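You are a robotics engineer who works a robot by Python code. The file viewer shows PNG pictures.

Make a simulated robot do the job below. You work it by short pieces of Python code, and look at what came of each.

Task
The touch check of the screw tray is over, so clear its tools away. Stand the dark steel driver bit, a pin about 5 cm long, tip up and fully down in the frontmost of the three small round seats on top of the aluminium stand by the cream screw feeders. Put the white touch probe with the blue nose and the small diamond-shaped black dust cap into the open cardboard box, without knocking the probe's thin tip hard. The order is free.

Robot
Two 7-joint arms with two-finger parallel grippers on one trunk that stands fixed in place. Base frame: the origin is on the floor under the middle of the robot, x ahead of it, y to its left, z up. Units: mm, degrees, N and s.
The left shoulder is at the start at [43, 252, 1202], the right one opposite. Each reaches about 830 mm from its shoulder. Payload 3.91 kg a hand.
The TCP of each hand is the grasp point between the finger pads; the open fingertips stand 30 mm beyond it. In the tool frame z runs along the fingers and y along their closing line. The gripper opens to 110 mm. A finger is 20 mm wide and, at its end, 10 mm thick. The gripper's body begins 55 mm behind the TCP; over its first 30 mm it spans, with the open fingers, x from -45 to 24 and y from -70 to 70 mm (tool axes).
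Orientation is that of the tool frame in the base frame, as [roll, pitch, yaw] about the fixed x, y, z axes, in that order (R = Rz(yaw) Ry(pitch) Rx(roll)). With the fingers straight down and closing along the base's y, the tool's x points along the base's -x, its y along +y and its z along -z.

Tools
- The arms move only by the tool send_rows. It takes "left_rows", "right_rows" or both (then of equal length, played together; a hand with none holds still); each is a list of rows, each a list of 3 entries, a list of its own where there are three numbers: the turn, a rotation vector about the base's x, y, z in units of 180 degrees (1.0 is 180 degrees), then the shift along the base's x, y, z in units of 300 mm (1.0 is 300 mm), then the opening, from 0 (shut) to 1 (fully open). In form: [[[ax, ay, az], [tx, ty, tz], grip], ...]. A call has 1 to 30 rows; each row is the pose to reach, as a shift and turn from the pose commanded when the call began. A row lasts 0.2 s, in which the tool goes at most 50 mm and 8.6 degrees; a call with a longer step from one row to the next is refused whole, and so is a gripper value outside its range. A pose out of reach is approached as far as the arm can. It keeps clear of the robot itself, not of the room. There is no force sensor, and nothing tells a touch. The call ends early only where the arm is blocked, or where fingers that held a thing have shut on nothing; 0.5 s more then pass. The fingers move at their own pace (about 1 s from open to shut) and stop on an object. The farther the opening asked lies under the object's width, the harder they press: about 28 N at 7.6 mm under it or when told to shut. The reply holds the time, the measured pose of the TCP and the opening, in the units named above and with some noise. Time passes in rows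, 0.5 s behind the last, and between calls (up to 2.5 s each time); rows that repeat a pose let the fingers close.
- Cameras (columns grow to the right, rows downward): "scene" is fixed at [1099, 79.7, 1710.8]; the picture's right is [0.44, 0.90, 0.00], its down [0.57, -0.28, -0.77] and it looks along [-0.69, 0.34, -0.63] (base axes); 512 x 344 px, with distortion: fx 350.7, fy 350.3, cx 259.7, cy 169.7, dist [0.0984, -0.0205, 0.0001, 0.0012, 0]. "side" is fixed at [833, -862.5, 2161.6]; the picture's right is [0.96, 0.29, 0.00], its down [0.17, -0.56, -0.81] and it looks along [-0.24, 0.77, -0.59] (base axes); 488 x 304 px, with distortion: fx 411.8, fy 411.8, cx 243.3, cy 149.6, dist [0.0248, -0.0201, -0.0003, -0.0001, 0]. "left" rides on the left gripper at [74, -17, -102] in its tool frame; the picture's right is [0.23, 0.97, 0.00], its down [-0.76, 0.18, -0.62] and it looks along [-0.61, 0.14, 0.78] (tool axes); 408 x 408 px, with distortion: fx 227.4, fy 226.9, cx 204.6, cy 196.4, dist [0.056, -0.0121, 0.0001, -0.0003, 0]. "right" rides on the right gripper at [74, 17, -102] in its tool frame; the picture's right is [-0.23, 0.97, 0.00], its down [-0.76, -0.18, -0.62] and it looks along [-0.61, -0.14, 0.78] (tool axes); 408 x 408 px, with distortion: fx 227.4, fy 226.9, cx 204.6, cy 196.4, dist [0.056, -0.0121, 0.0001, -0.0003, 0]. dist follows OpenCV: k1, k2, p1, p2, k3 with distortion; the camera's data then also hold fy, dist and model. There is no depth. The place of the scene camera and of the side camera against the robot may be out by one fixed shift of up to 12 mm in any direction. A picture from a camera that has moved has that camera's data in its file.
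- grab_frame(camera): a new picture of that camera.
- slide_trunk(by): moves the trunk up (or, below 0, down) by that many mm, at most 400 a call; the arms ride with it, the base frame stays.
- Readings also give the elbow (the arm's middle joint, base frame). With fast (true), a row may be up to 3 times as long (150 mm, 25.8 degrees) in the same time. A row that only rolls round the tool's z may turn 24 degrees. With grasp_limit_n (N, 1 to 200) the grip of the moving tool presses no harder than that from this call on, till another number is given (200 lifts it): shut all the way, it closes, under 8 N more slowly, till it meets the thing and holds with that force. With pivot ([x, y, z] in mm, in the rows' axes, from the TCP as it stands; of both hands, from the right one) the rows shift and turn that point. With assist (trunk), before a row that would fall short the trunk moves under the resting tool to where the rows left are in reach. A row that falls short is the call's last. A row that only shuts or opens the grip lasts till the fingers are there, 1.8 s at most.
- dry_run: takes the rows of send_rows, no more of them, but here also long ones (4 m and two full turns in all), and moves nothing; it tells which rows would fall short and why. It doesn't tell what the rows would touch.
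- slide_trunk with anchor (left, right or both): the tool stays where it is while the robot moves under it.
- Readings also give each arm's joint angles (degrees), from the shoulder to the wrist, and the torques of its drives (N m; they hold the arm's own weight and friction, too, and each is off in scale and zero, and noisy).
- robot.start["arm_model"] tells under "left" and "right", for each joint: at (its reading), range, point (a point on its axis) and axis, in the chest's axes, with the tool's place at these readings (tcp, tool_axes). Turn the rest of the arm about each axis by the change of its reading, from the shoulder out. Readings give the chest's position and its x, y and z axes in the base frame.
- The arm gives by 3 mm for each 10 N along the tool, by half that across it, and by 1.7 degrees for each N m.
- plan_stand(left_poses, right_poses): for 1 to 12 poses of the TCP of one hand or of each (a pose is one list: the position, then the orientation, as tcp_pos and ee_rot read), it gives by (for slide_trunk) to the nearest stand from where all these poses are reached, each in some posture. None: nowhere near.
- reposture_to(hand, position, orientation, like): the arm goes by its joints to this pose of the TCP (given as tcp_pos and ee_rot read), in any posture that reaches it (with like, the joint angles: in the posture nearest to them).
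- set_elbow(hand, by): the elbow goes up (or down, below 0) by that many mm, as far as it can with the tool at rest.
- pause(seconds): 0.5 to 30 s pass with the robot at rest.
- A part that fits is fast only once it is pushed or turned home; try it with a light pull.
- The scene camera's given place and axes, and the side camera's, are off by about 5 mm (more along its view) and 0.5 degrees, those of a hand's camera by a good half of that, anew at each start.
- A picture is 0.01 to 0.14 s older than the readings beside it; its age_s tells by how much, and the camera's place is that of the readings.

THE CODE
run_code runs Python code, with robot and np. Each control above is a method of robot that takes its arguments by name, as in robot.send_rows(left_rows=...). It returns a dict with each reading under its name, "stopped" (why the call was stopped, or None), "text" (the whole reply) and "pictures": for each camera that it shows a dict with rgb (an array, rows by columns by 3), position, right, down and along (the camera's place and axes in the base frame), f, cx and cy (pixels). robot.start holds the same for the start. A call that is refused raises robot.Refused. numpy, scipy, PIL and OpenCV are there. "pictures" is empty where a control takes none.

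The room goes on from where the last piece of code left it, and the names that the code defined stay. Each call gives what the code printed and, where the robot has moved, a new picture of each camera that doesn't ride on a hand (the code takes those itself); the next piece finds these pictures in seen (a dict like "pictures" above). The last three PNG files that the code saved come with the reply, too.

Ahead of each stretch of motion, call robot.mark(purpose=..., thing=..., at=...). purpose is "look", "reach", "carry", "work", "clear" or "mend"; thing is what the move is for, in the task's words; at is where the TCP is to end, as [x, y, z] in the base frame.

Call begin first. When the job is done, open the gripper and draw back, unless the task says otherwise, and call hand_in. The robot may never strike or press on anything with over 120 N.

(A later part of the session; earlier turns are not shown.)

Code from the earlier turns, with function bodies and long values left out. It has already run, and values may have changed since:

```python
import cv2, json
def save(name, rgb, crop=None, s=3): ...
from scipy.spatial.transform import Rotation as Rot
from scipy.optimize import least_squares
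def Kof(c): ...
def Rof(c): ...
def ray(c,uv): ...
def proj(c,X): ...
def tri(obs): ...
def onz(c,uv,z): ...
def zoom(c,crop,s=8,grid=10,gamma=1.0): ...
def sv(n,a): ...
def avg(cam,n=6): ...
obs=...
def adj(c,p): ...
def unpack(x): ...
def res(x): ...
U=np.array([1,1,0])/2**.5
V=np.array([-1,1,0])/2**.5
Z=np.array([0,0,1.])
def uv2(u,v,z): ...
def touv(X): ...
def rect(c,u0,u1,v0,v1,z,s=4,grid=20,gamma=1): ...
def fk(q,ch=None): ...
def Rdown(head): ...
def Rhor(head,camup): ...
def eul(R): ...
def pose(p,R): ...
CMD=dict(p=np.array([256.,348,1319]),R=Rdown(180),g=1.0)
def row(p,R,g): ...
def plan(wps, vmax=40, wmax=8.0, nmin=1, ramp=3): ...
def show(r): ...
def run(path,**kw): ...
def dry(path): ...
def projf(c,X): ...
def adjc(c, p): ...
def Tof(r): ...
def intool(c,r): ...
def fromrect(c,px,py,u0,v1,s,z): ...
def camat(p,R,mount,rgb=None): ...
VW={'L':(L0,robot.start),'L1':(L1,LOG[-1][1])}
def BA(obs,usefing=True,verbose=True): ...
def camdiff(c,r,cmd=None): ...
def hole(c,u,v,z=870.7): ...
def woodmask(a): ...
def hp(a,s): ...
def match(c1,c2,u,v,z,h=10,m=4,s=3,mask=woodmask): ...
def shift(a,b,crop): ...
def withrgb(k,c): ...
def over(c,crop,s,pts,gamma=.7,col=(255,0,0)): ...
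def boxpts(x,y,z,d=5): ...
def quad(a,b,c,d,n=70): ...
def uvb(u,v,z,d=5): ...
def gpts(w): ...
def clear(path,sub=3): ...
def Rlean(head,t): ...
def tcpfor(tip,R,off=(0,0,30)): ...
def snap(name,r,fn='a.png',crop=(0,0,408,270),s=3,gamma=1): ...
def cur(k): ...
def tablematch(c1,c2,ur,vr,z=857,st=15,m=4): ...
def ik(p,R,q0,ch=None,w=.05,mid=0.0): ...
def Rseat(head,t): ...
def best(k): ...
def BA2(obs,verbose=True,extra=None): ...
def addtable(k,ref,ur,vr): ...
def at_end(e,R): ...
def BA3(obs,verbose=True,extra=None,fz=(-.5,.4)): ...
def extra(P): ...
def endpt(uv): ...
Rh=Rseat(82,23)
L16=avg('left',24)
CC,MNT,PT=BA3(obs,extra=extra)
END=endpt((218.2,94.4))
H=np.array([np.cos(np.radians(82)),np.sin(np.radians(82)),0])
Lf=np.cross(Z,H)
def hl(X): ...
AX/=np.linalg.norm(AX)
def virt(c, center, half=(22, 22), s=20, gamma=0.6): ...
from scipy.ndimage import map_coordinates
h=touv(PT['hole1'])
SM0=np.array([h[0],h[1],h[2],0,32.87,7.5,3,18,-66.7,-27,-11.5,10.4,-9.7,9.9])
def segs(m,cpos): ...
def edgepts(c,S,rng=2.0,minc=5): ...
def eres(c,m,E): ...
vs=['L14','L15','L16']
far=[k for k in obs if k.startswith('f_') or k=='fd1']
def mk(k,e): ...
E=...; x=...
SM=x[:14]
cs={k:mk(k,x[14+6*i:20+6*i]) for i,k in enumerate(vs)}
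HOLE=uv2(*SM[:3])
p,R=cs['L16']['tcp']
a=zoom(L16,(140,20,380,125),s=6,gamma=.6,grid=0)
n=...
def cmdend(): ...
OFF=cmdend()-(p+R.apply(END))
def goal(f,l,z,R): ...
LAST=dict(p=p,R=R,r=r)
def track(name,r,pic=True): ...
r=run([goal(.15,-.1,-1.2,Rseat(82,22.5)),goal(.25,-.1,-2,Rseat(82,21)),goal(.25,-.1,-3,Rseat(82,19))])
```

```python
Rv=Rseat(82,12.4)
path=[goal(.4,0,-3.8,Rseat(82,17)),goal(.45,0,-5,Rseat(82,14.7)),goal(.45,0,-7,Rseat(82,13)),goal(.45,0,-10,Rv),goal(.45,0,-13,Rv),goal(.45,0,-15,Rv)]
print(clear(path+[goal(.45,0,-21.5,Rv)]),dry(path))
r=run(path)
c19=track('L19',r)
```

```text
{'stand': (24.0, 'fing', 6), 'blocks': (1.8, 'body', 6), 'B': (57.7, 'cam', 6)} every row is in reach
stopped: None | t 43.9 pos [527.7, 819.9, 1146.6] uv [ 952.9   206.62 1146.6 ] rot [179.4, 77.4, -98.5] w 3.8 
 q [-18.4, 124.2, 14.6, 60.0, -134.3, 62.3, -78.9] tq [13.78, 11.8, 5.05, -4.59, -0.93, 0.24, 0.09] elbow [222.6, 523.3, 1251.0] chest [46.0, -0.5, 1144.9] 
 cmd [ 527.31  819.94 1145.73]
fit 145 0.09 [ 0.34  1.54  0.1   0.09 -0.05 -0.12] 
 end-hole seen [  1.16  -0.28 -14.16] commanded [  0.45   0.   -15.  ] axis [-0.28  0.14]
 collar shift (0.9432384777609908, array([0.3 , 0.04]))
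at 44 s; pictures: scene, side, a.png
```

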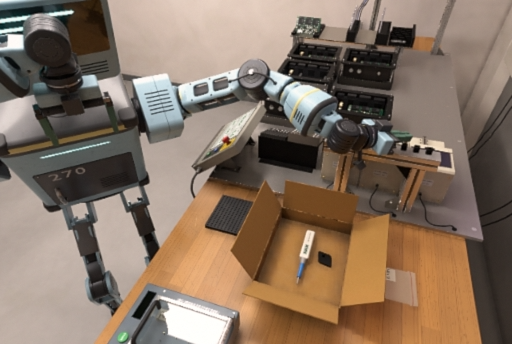

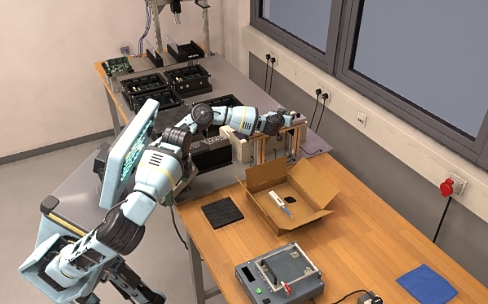

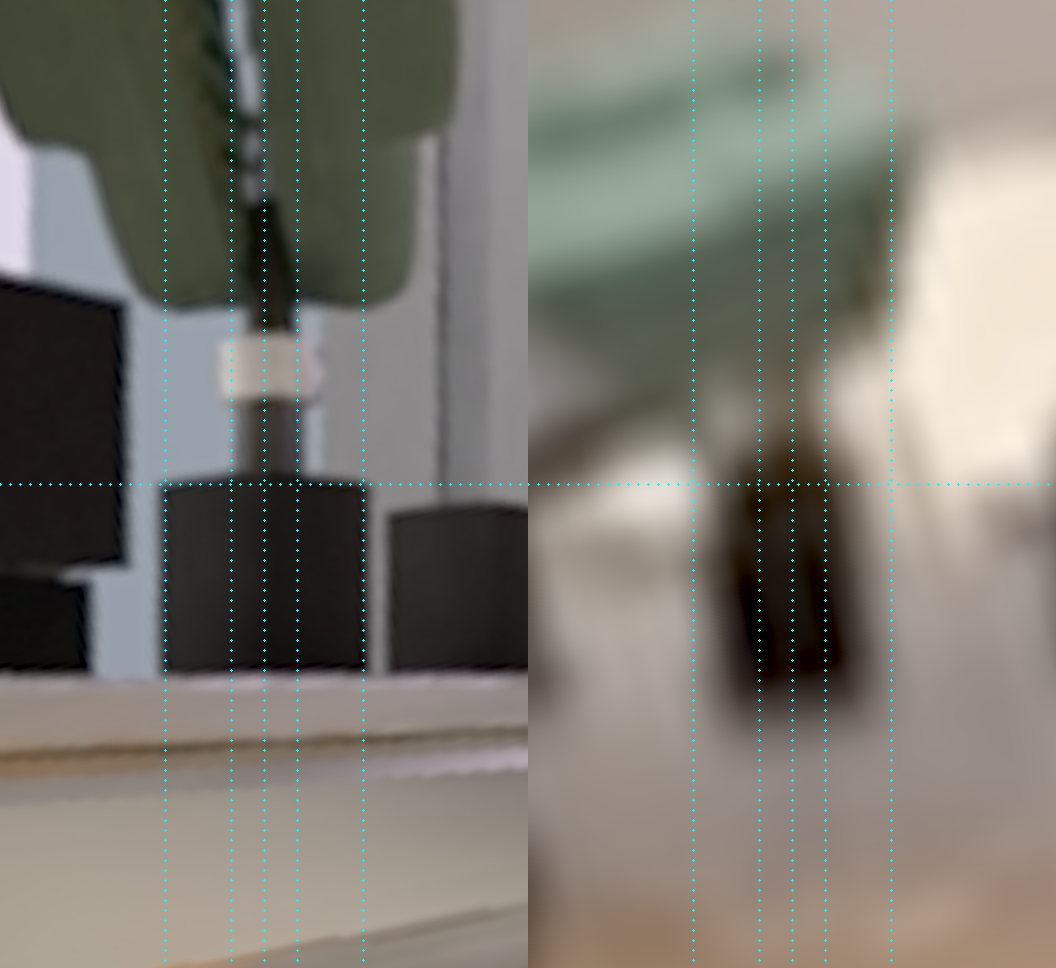

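```python
g=goal(.45,0,-17.5,Rv)
robot.mark(purpose='work',thing='dark steel driver bit',at=list(map(float,g[0])))
r=run([goal(.45,0,-16.3,Rv),g])
c20=track('L20',r)
print(shift(VW['L19'][0],VW['L20'][0],(202,129,216,148)),shift(VW['L19'][0],VW['L20'][0],(150,85,245,125)))
sv('b.png',np.hstack([zoom(VW[k][0],(170,80,250,170),s=8,gamma=.6) for k in ('L19','L20')]))
sv('c.png',zoom(VW['L20'][0],(0,0,408,300),s=3,grid=0,gamma=.6)[::-1,::-1].copy())
```

```text
stopped: None | t 44.5 pos [527.1, 821.0, 1142.8] uv [ 953.25  207.82 1142.8 ] rot [179.4, 77.5, -98.8] w 3.8 
 q [-18.7, 124.1, 14.5, 60.1, -134.4, 62.2, -78.5] tq [14.3, 11.83, 5.06, -4.91, -0.94, 0.23, 0.07] elbow [221.9, 525.9, 1250.2] chest [46.0, -0.5, 1144.9] 
 cmd [ 527.31  819.94 1143.23]
fit 154 0.13 [ 0.54 -1.03  0.57 -0.56 -0.02  0.06] 
 end-hole seen [  0.72  -0.23 -17.65] commanded [  0.45   0.   -17.5 ] axis [-0.89  0.08]
 collar shift (0.9406145953396756, array([0.31, 0.14]))
(0.9987467001940195, array([0.02, 0.09])) (0.9404758889729892, array([-1.42,  6.01]))
at 45 s; pictures: scene, side, a.png, b.png, c.png
```

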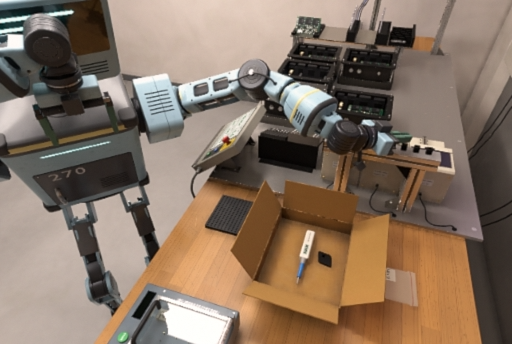

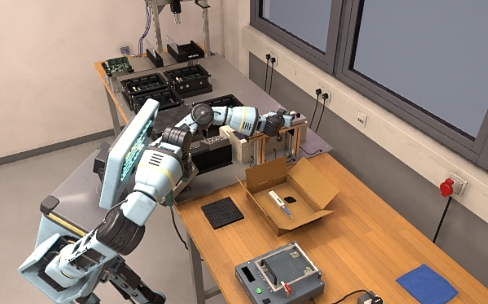

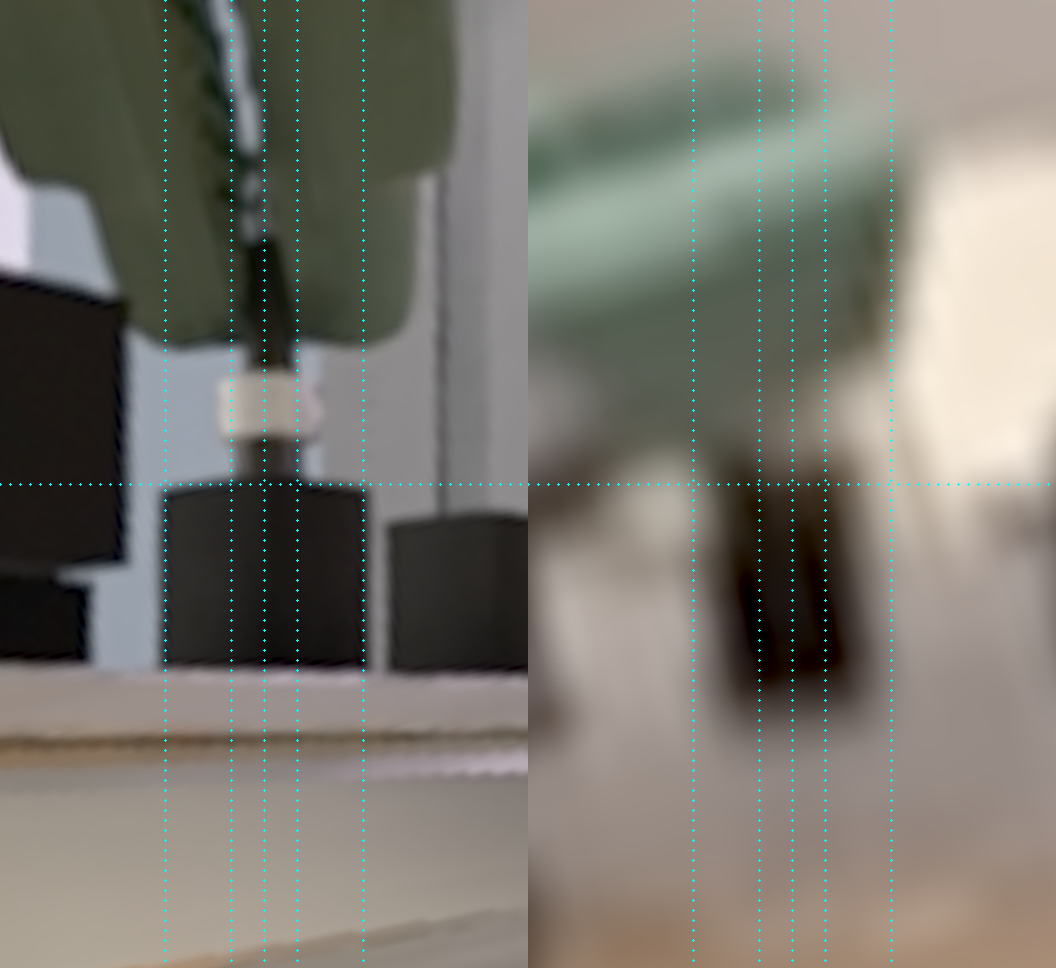

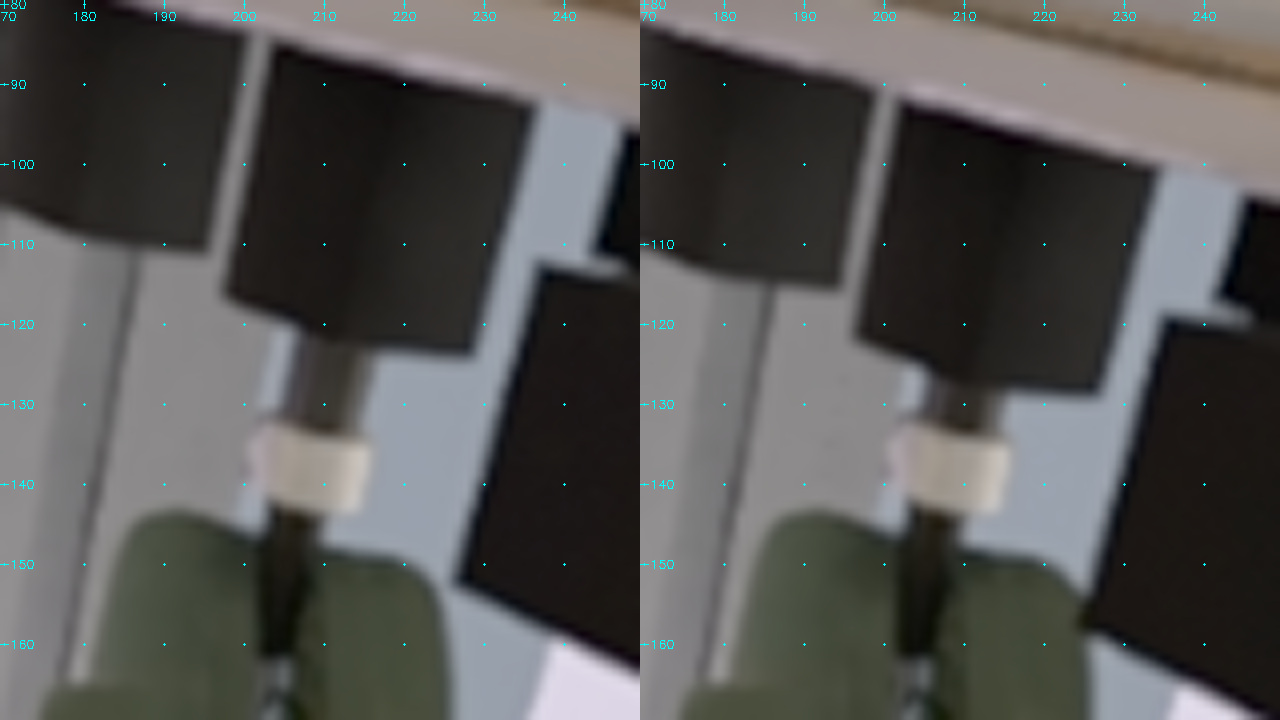

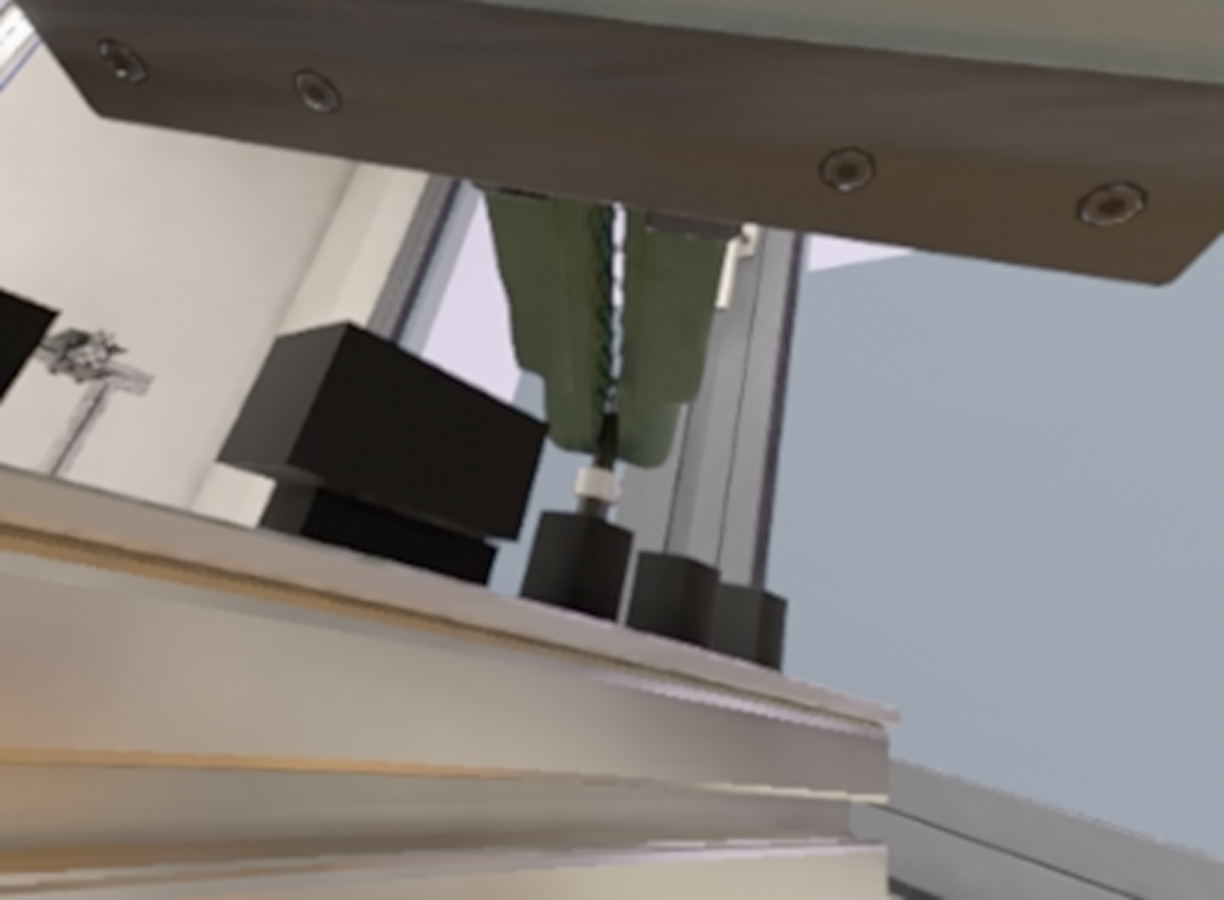

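```python
g=goal(.45,0,-19.7,Rv)
robot.mark(purpose='work',thing='dark steel driver bit',at=list(map(float,g[0])))
r=run([goal(.45,0,-18.7,Rv),g])
c21=track('L21',r)
print(shift(VW['L20'][0],VW['L21'][0],(202,135,216,146)),shift(VW['L20'][0],VW['L21'][0],(150,90,245,125)))
sv('b.png',np.hstack([zoom(VW[k][0],(170,80,250,170),s=8,gamma=.6) for k in ('L20','L21')]))
```

```text
stopped: None | t 45.2 pos [527.0, 820.7, 1142.3] uv [ 952.97  207.68 1142.3 ] rot [179.6, 77.8, -98.5] w 3.8 
 q [-18.8, 124.1, 14.4, 60.3, -135.0, 62.3, -77.8] tq [12.91, 11.17, 4.44, -3.64, -0.25, 0.09, 0.06] elbow [221.6, 522.3, 1250.6] chest [45.7, -0.8, 1145.0] 
 cmd [ 527.31  819.94 1141.03]
fit 138 0.14 [ 0.05  0.04 -0.09 -0.62  0.01  0.05] 
 end-hole seen [  0.6   -0.21 -18.16] commanded [  0.45   0.   -19.7 ] axis [-0.71  0.08]
 collar shift (0.9339006478691578, array([0.4 , 0.17]))
(0.9990973439776675, array([0.05, 0.03])) (0.9877581604416147, array([-0.23,  0.9 ]))
at 45 s; pictures: scene, side, a.png, b.png
```

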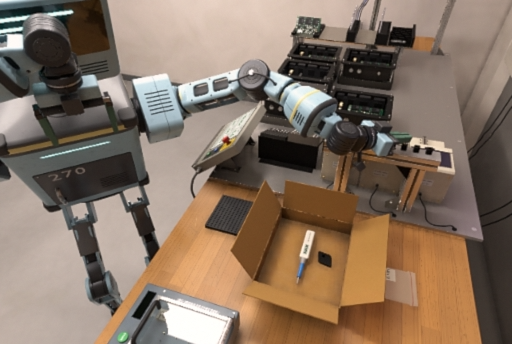

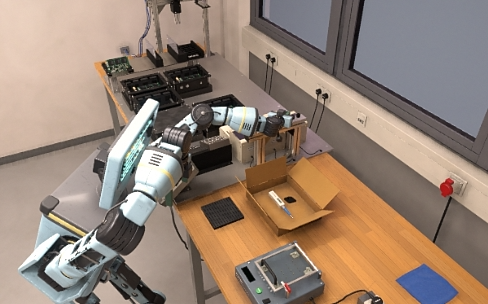

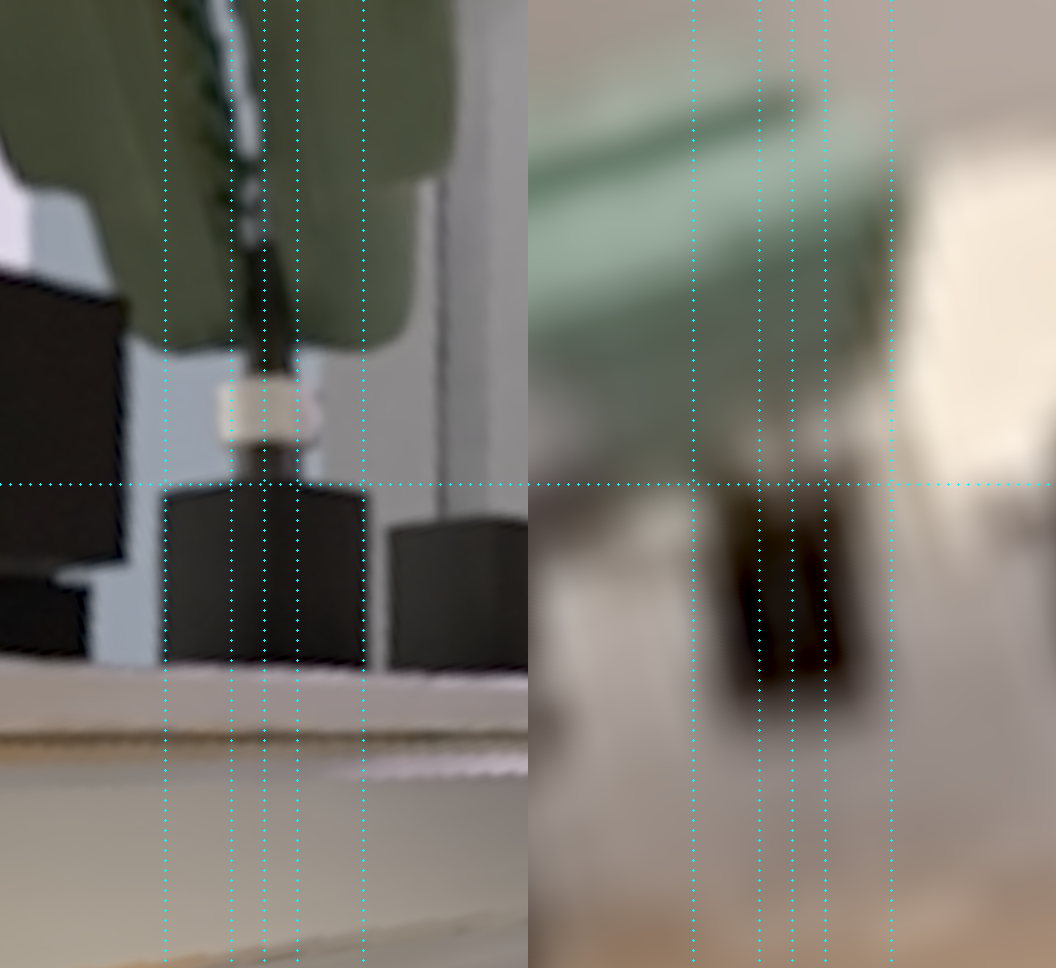

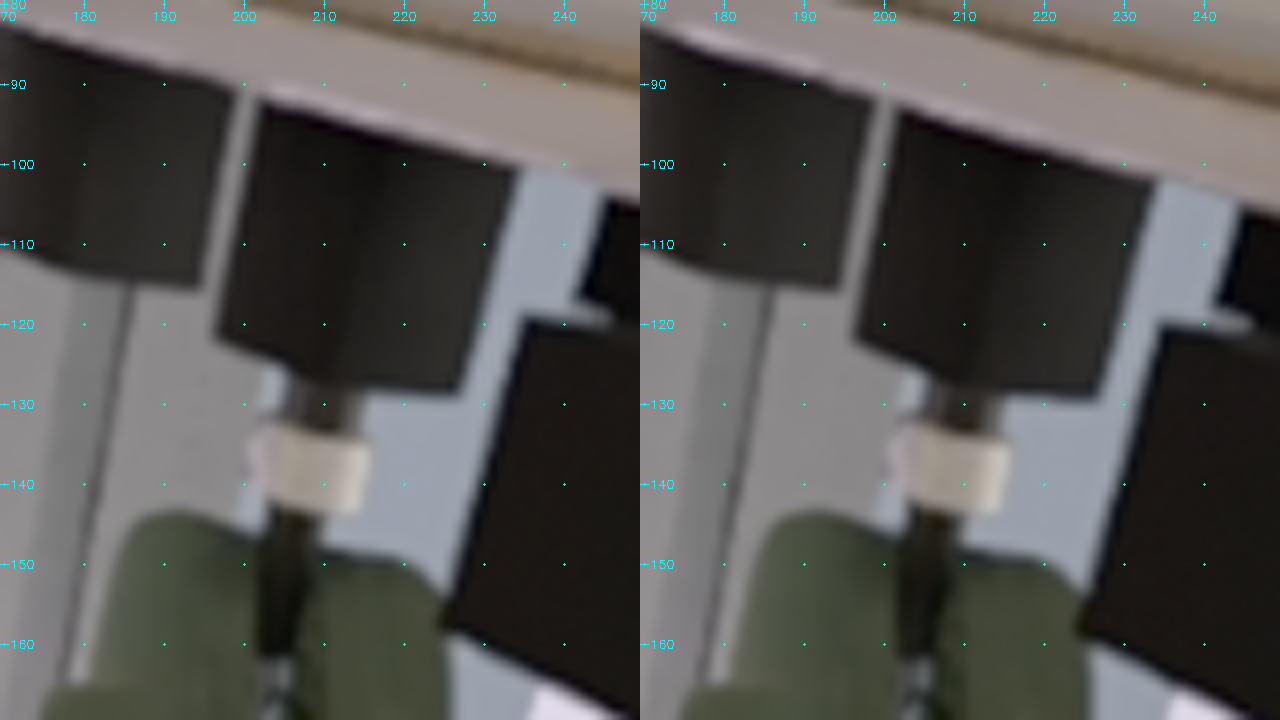

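```python
g=goal(.45,0,-22.5,Rv)
robot.mark(purpose='work',thing='dark steel driver bit',at=list(map(float,g[0])))
r=run([goal(.45,0,-21.2,Rv),g])
c22=track('L22',r)
print(shift(VW['L21'][0],VW['L22'][0],(202,135,216,146)),shift(VW['L21'][0],VW['L22'][0],(190,110,232,132)))
sv('b.png',np.hstack([zoom(VW[k][0],(170,80,250,170),s=8,gamma=.6) for k in ('L21','L22')]))
```

```text
stopped: None | t 45.8 pos [527.4, 819.4, 1142.2] uv [ 952.33  206.48 1142.2 ] rot [179.9, 78.3, -98.1] w 3.8 
 q [-19.1, 124.2, 14.4, 60.1, -135.1, 62.3, -77.4] tq [10.36, 9.72, 3.87, -2.37, 0.39, -0.29, 0.11] elbow [222.0, 521.8, 1249.2] chest [46.0, -0.7, 1146.0] 
 cmd [ 527.31  819.94 1138.23]
fit 134 0.13 [-0.32  1.12 -0.11 -0.64  0.01  0.02] 
 end-hole seen [  0.61  -0.34 -18.28] commanded [  0.45   0.   -22.5 ] axis [-0.49  0.02]
 collar shift (0.9374032112539229, array([0.38, 0.16]))
(0.9975908350185134, array([0.  , 0.01])) (0.9986486711699819, array([0.14, 0.14]))
at 46 s; pictures: scene, side, a.png, b.png
```

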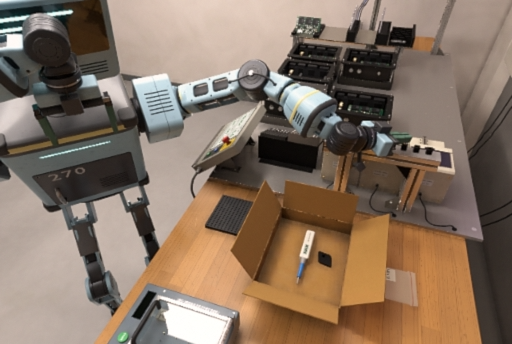

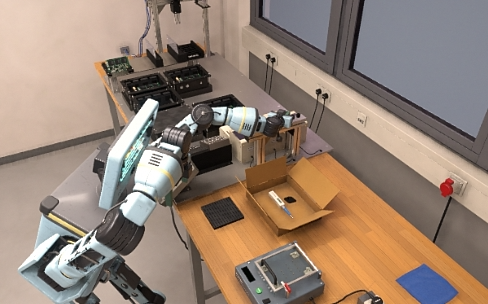

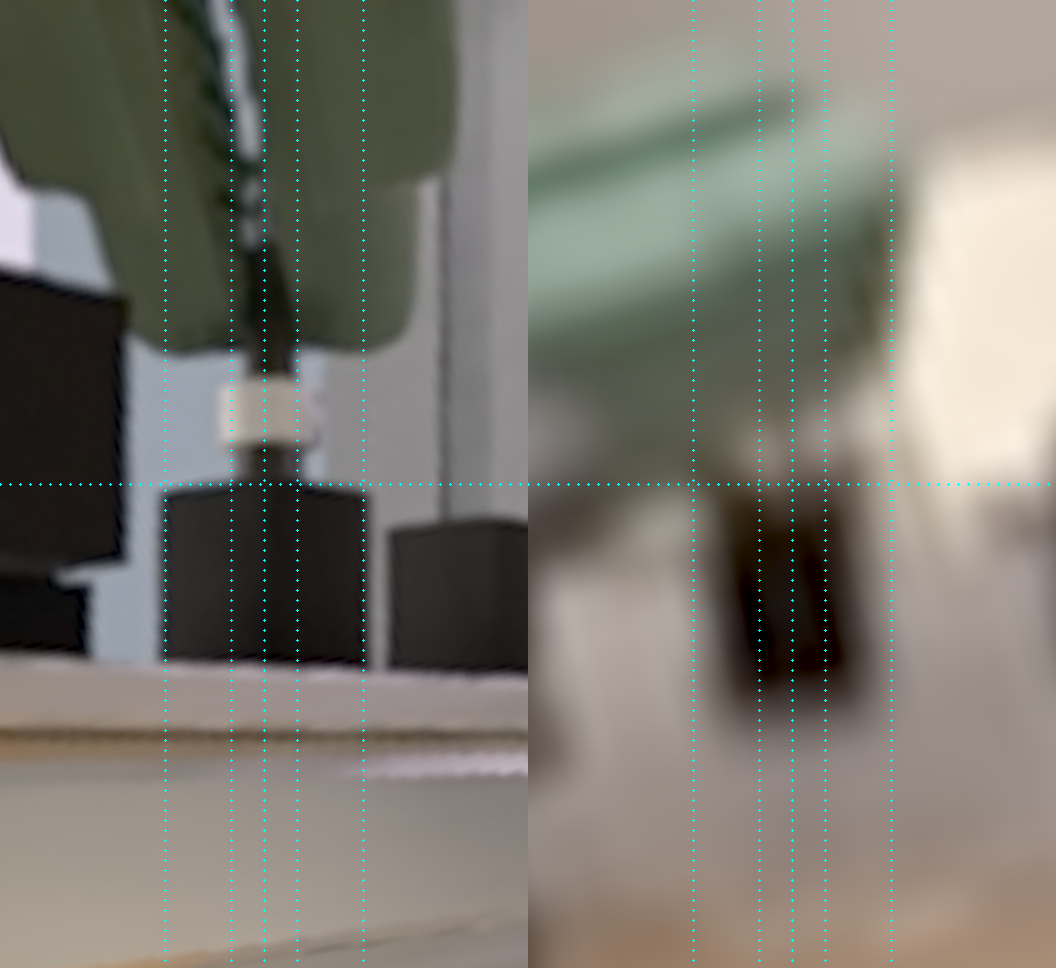

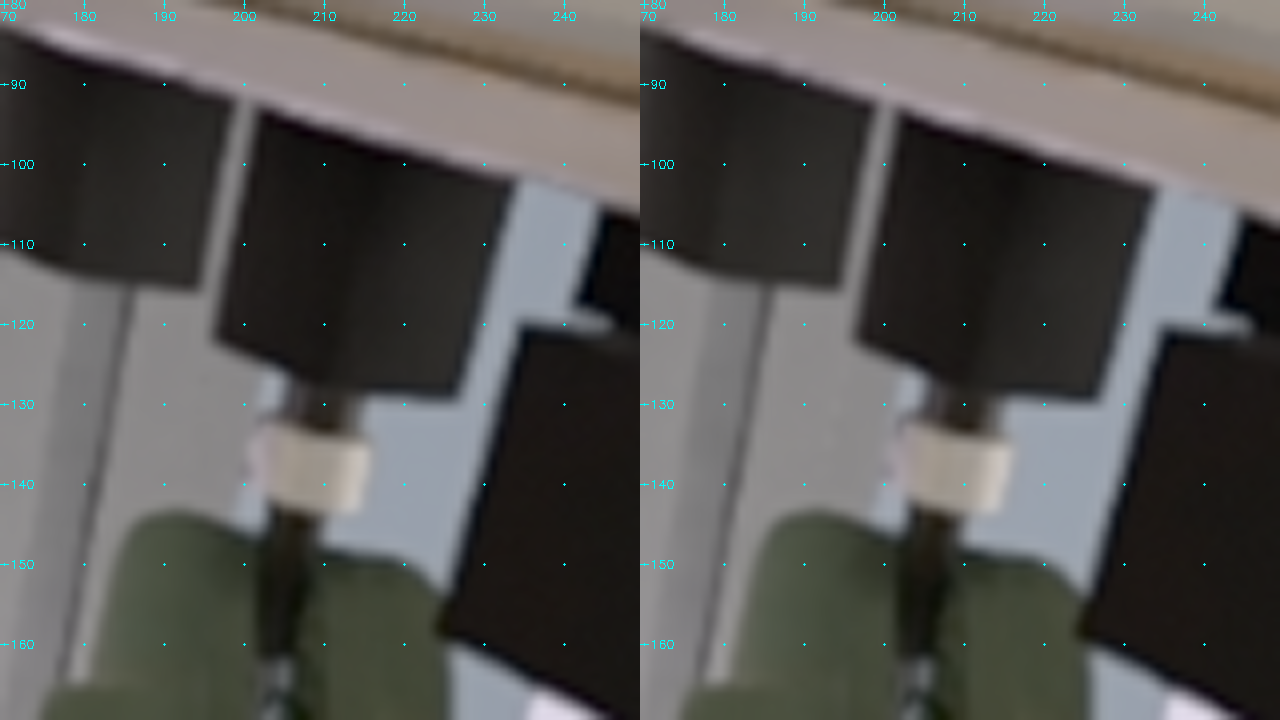

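```python
g=goal(.45,0,-18.8,Rv);p1=g[0]
pend=p1-135*H+40*Z
robot.mark(purpose='clear',thing='dark steel driver bit',at=list(map(float,pend)))
r=run([g,(p1,Rv,.16)])
c23=track('L23',r)
path=plan([(p1-25*H+12*Z,Rv,.16),(p1-70*H+30*Z,Rv,.3),(pend,Rv,.7)],vmax=30)
d=dry(path);cl=clear(path);print(len(path),d,cl)
assert 'every' in d and r['left_width']>14
r=run(path)
L24=avg('left');sv('b.png',zoom(L24,(120,10,320,170),s=6,grid=0,gamma=.7)[::-1,::-1].copy())
S24=avg('scene');sv('c.png',zoom(S24,(180,110,460,330),s=5,grid=0))
```

```text
stopped: None | t 46.6 pos [526.0, 819.2, 1141.8] uv [ 951.2   207.32 1141.8 ] rot [179.0, 77.8, -99.2] w 17.9 
 q [-19.1, 124.3, 14.4, 59.9, -134.5, 62.1, -78.1] tq [14.83, 12.05, 5.15, -5.0, -0.81, 0.22, 0.0] elbow [222.0, 521.8, 1249.2] chest [46.4, -0.2, 1145.9] 
 cmd [ 527.31  819.94 1141.93]
fit 139 0.13 [ 1.73  0.94  0.01 -0.81  0.01  0.13] 
 end-hole seen [  1.    -0.47 -18.88] commanded [  0.45   0.   -18.8 ] axis [-0.97  0.13]
 collar shift (0.8554707906430179, array([0.77, 1.59]))
7 every row is in reach {'stand': (28.2, 'fing', 0), 'blocks': (4.8, 'fing', 0)}
stopped: None | t 48.5 pos [508.7, 686.4, 1182.2] uv [ 845.06  125.65 1182.2 ] rot [179.5, 77.8, -98.6] w 76.6 
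 q [-0.9, 126.0, 12.3, 90.2, -135.4, 85.9, -72.8] tq [12.69, 12.91, 6.87, -3.88, -0.86, 0.41, 0.07] elbow [184.3, 517.1, 1302.1] chest [46.2, -0.5, 1145.4] 
 cmd [ 508.53  686.25 1181.93]
at 48 s; pictures: scene, side, a.png, b.png, c.png
```

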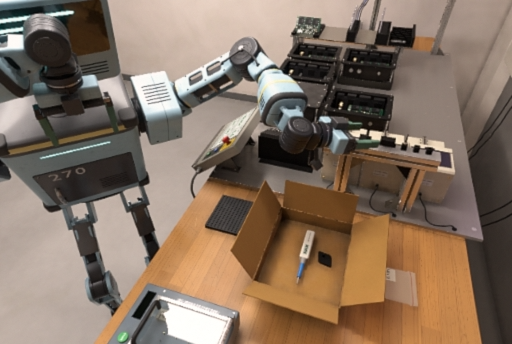

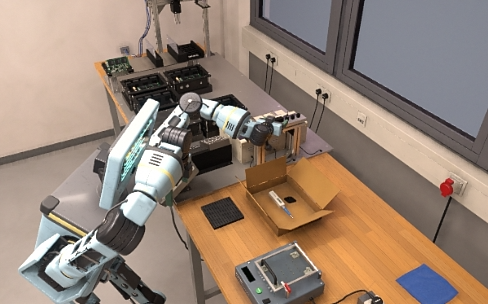

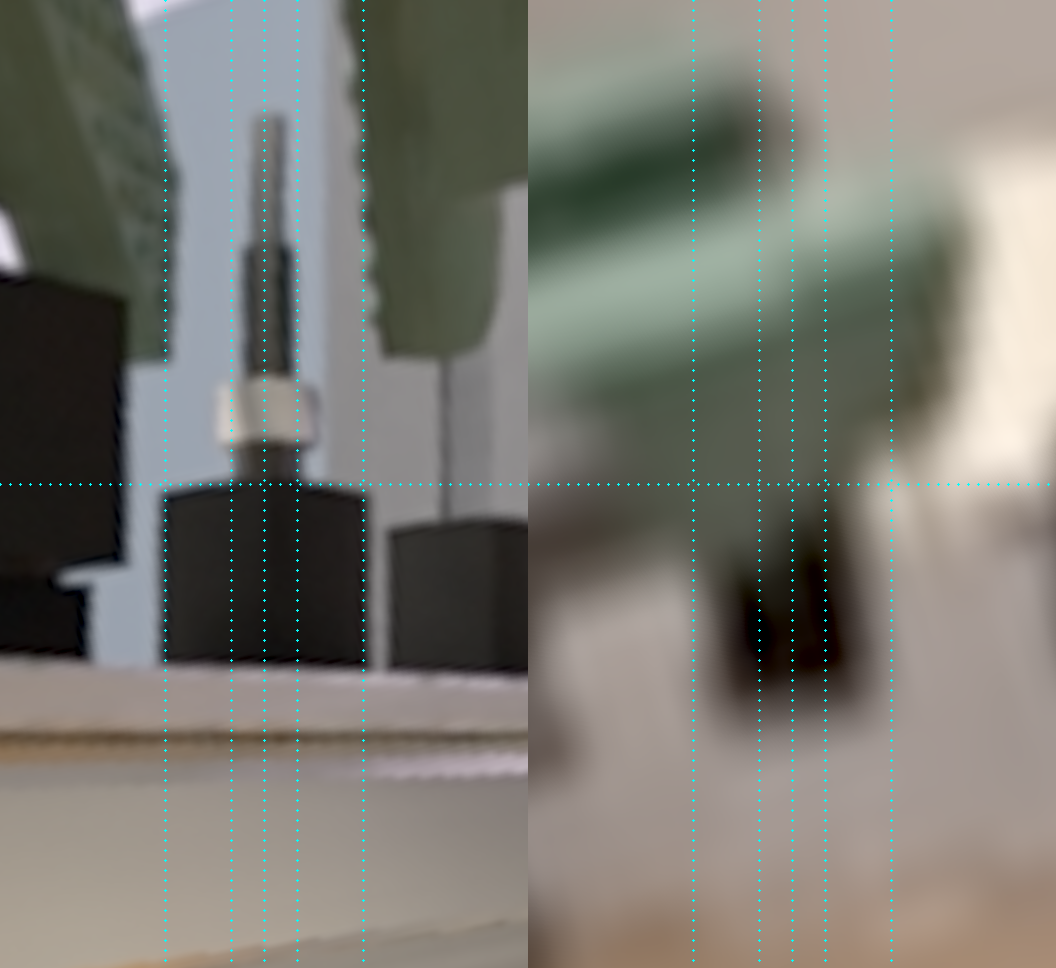

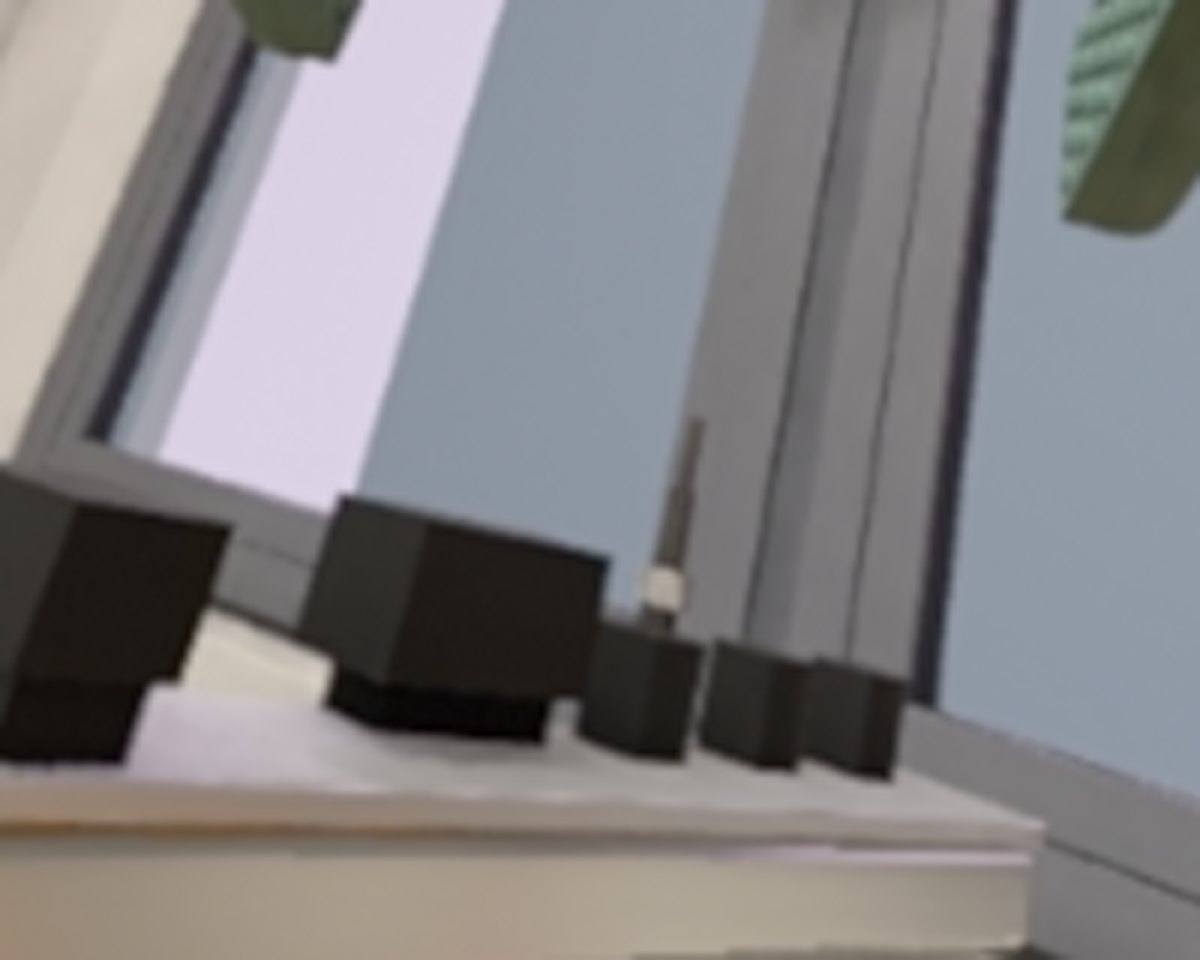

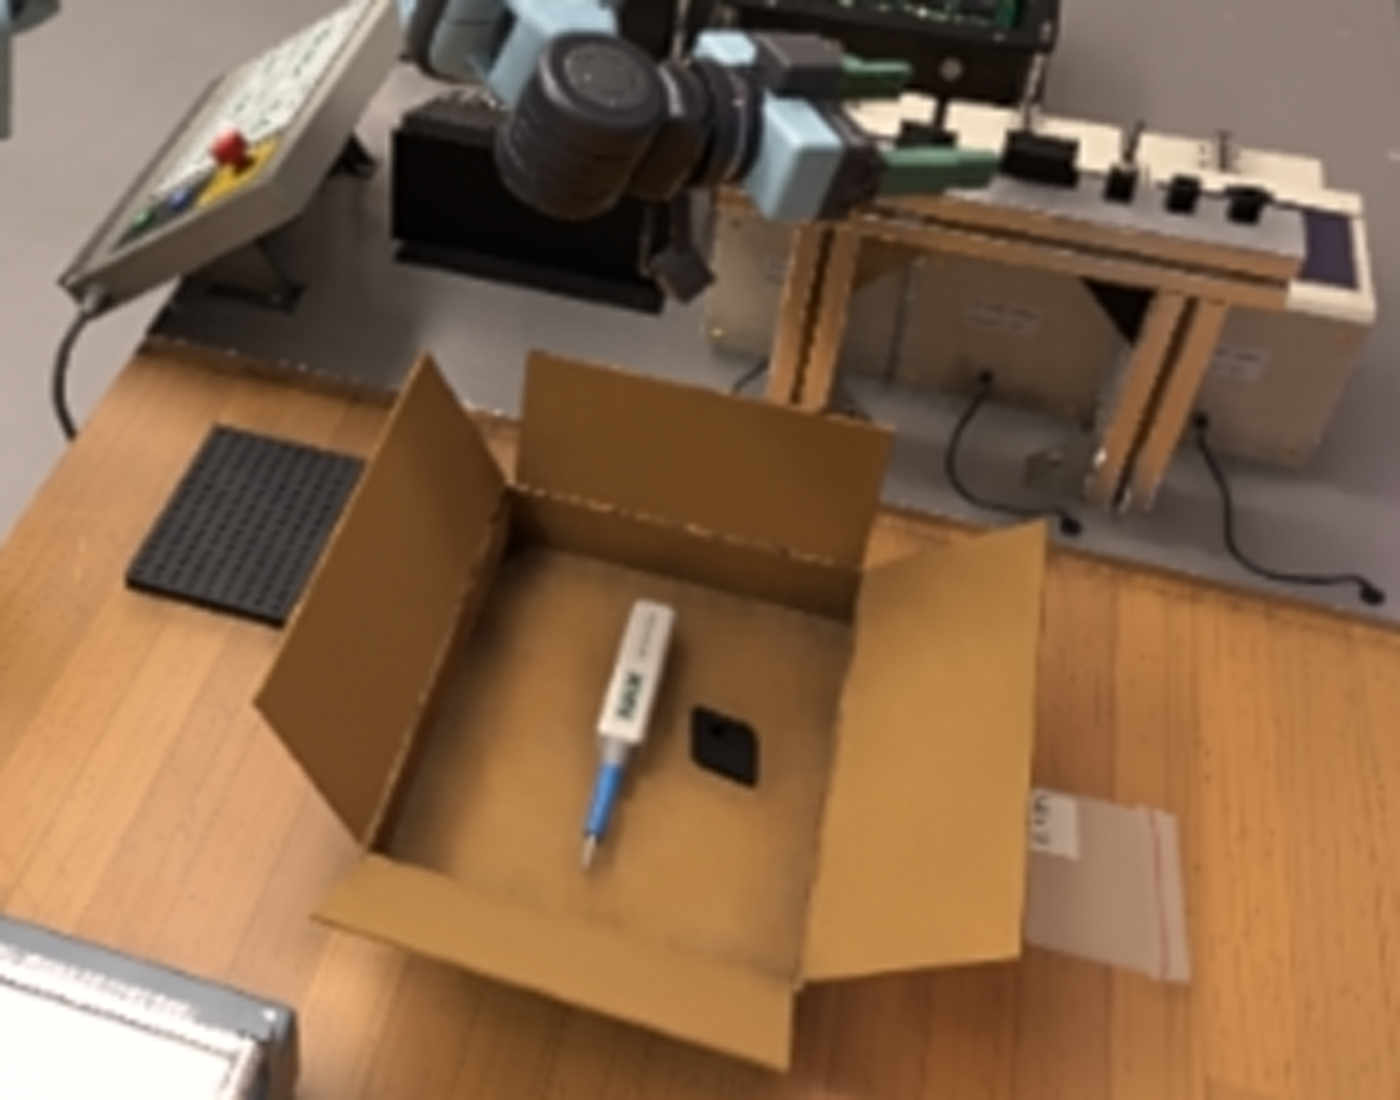

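Request:
hand_in()

```text
Handed in.
```

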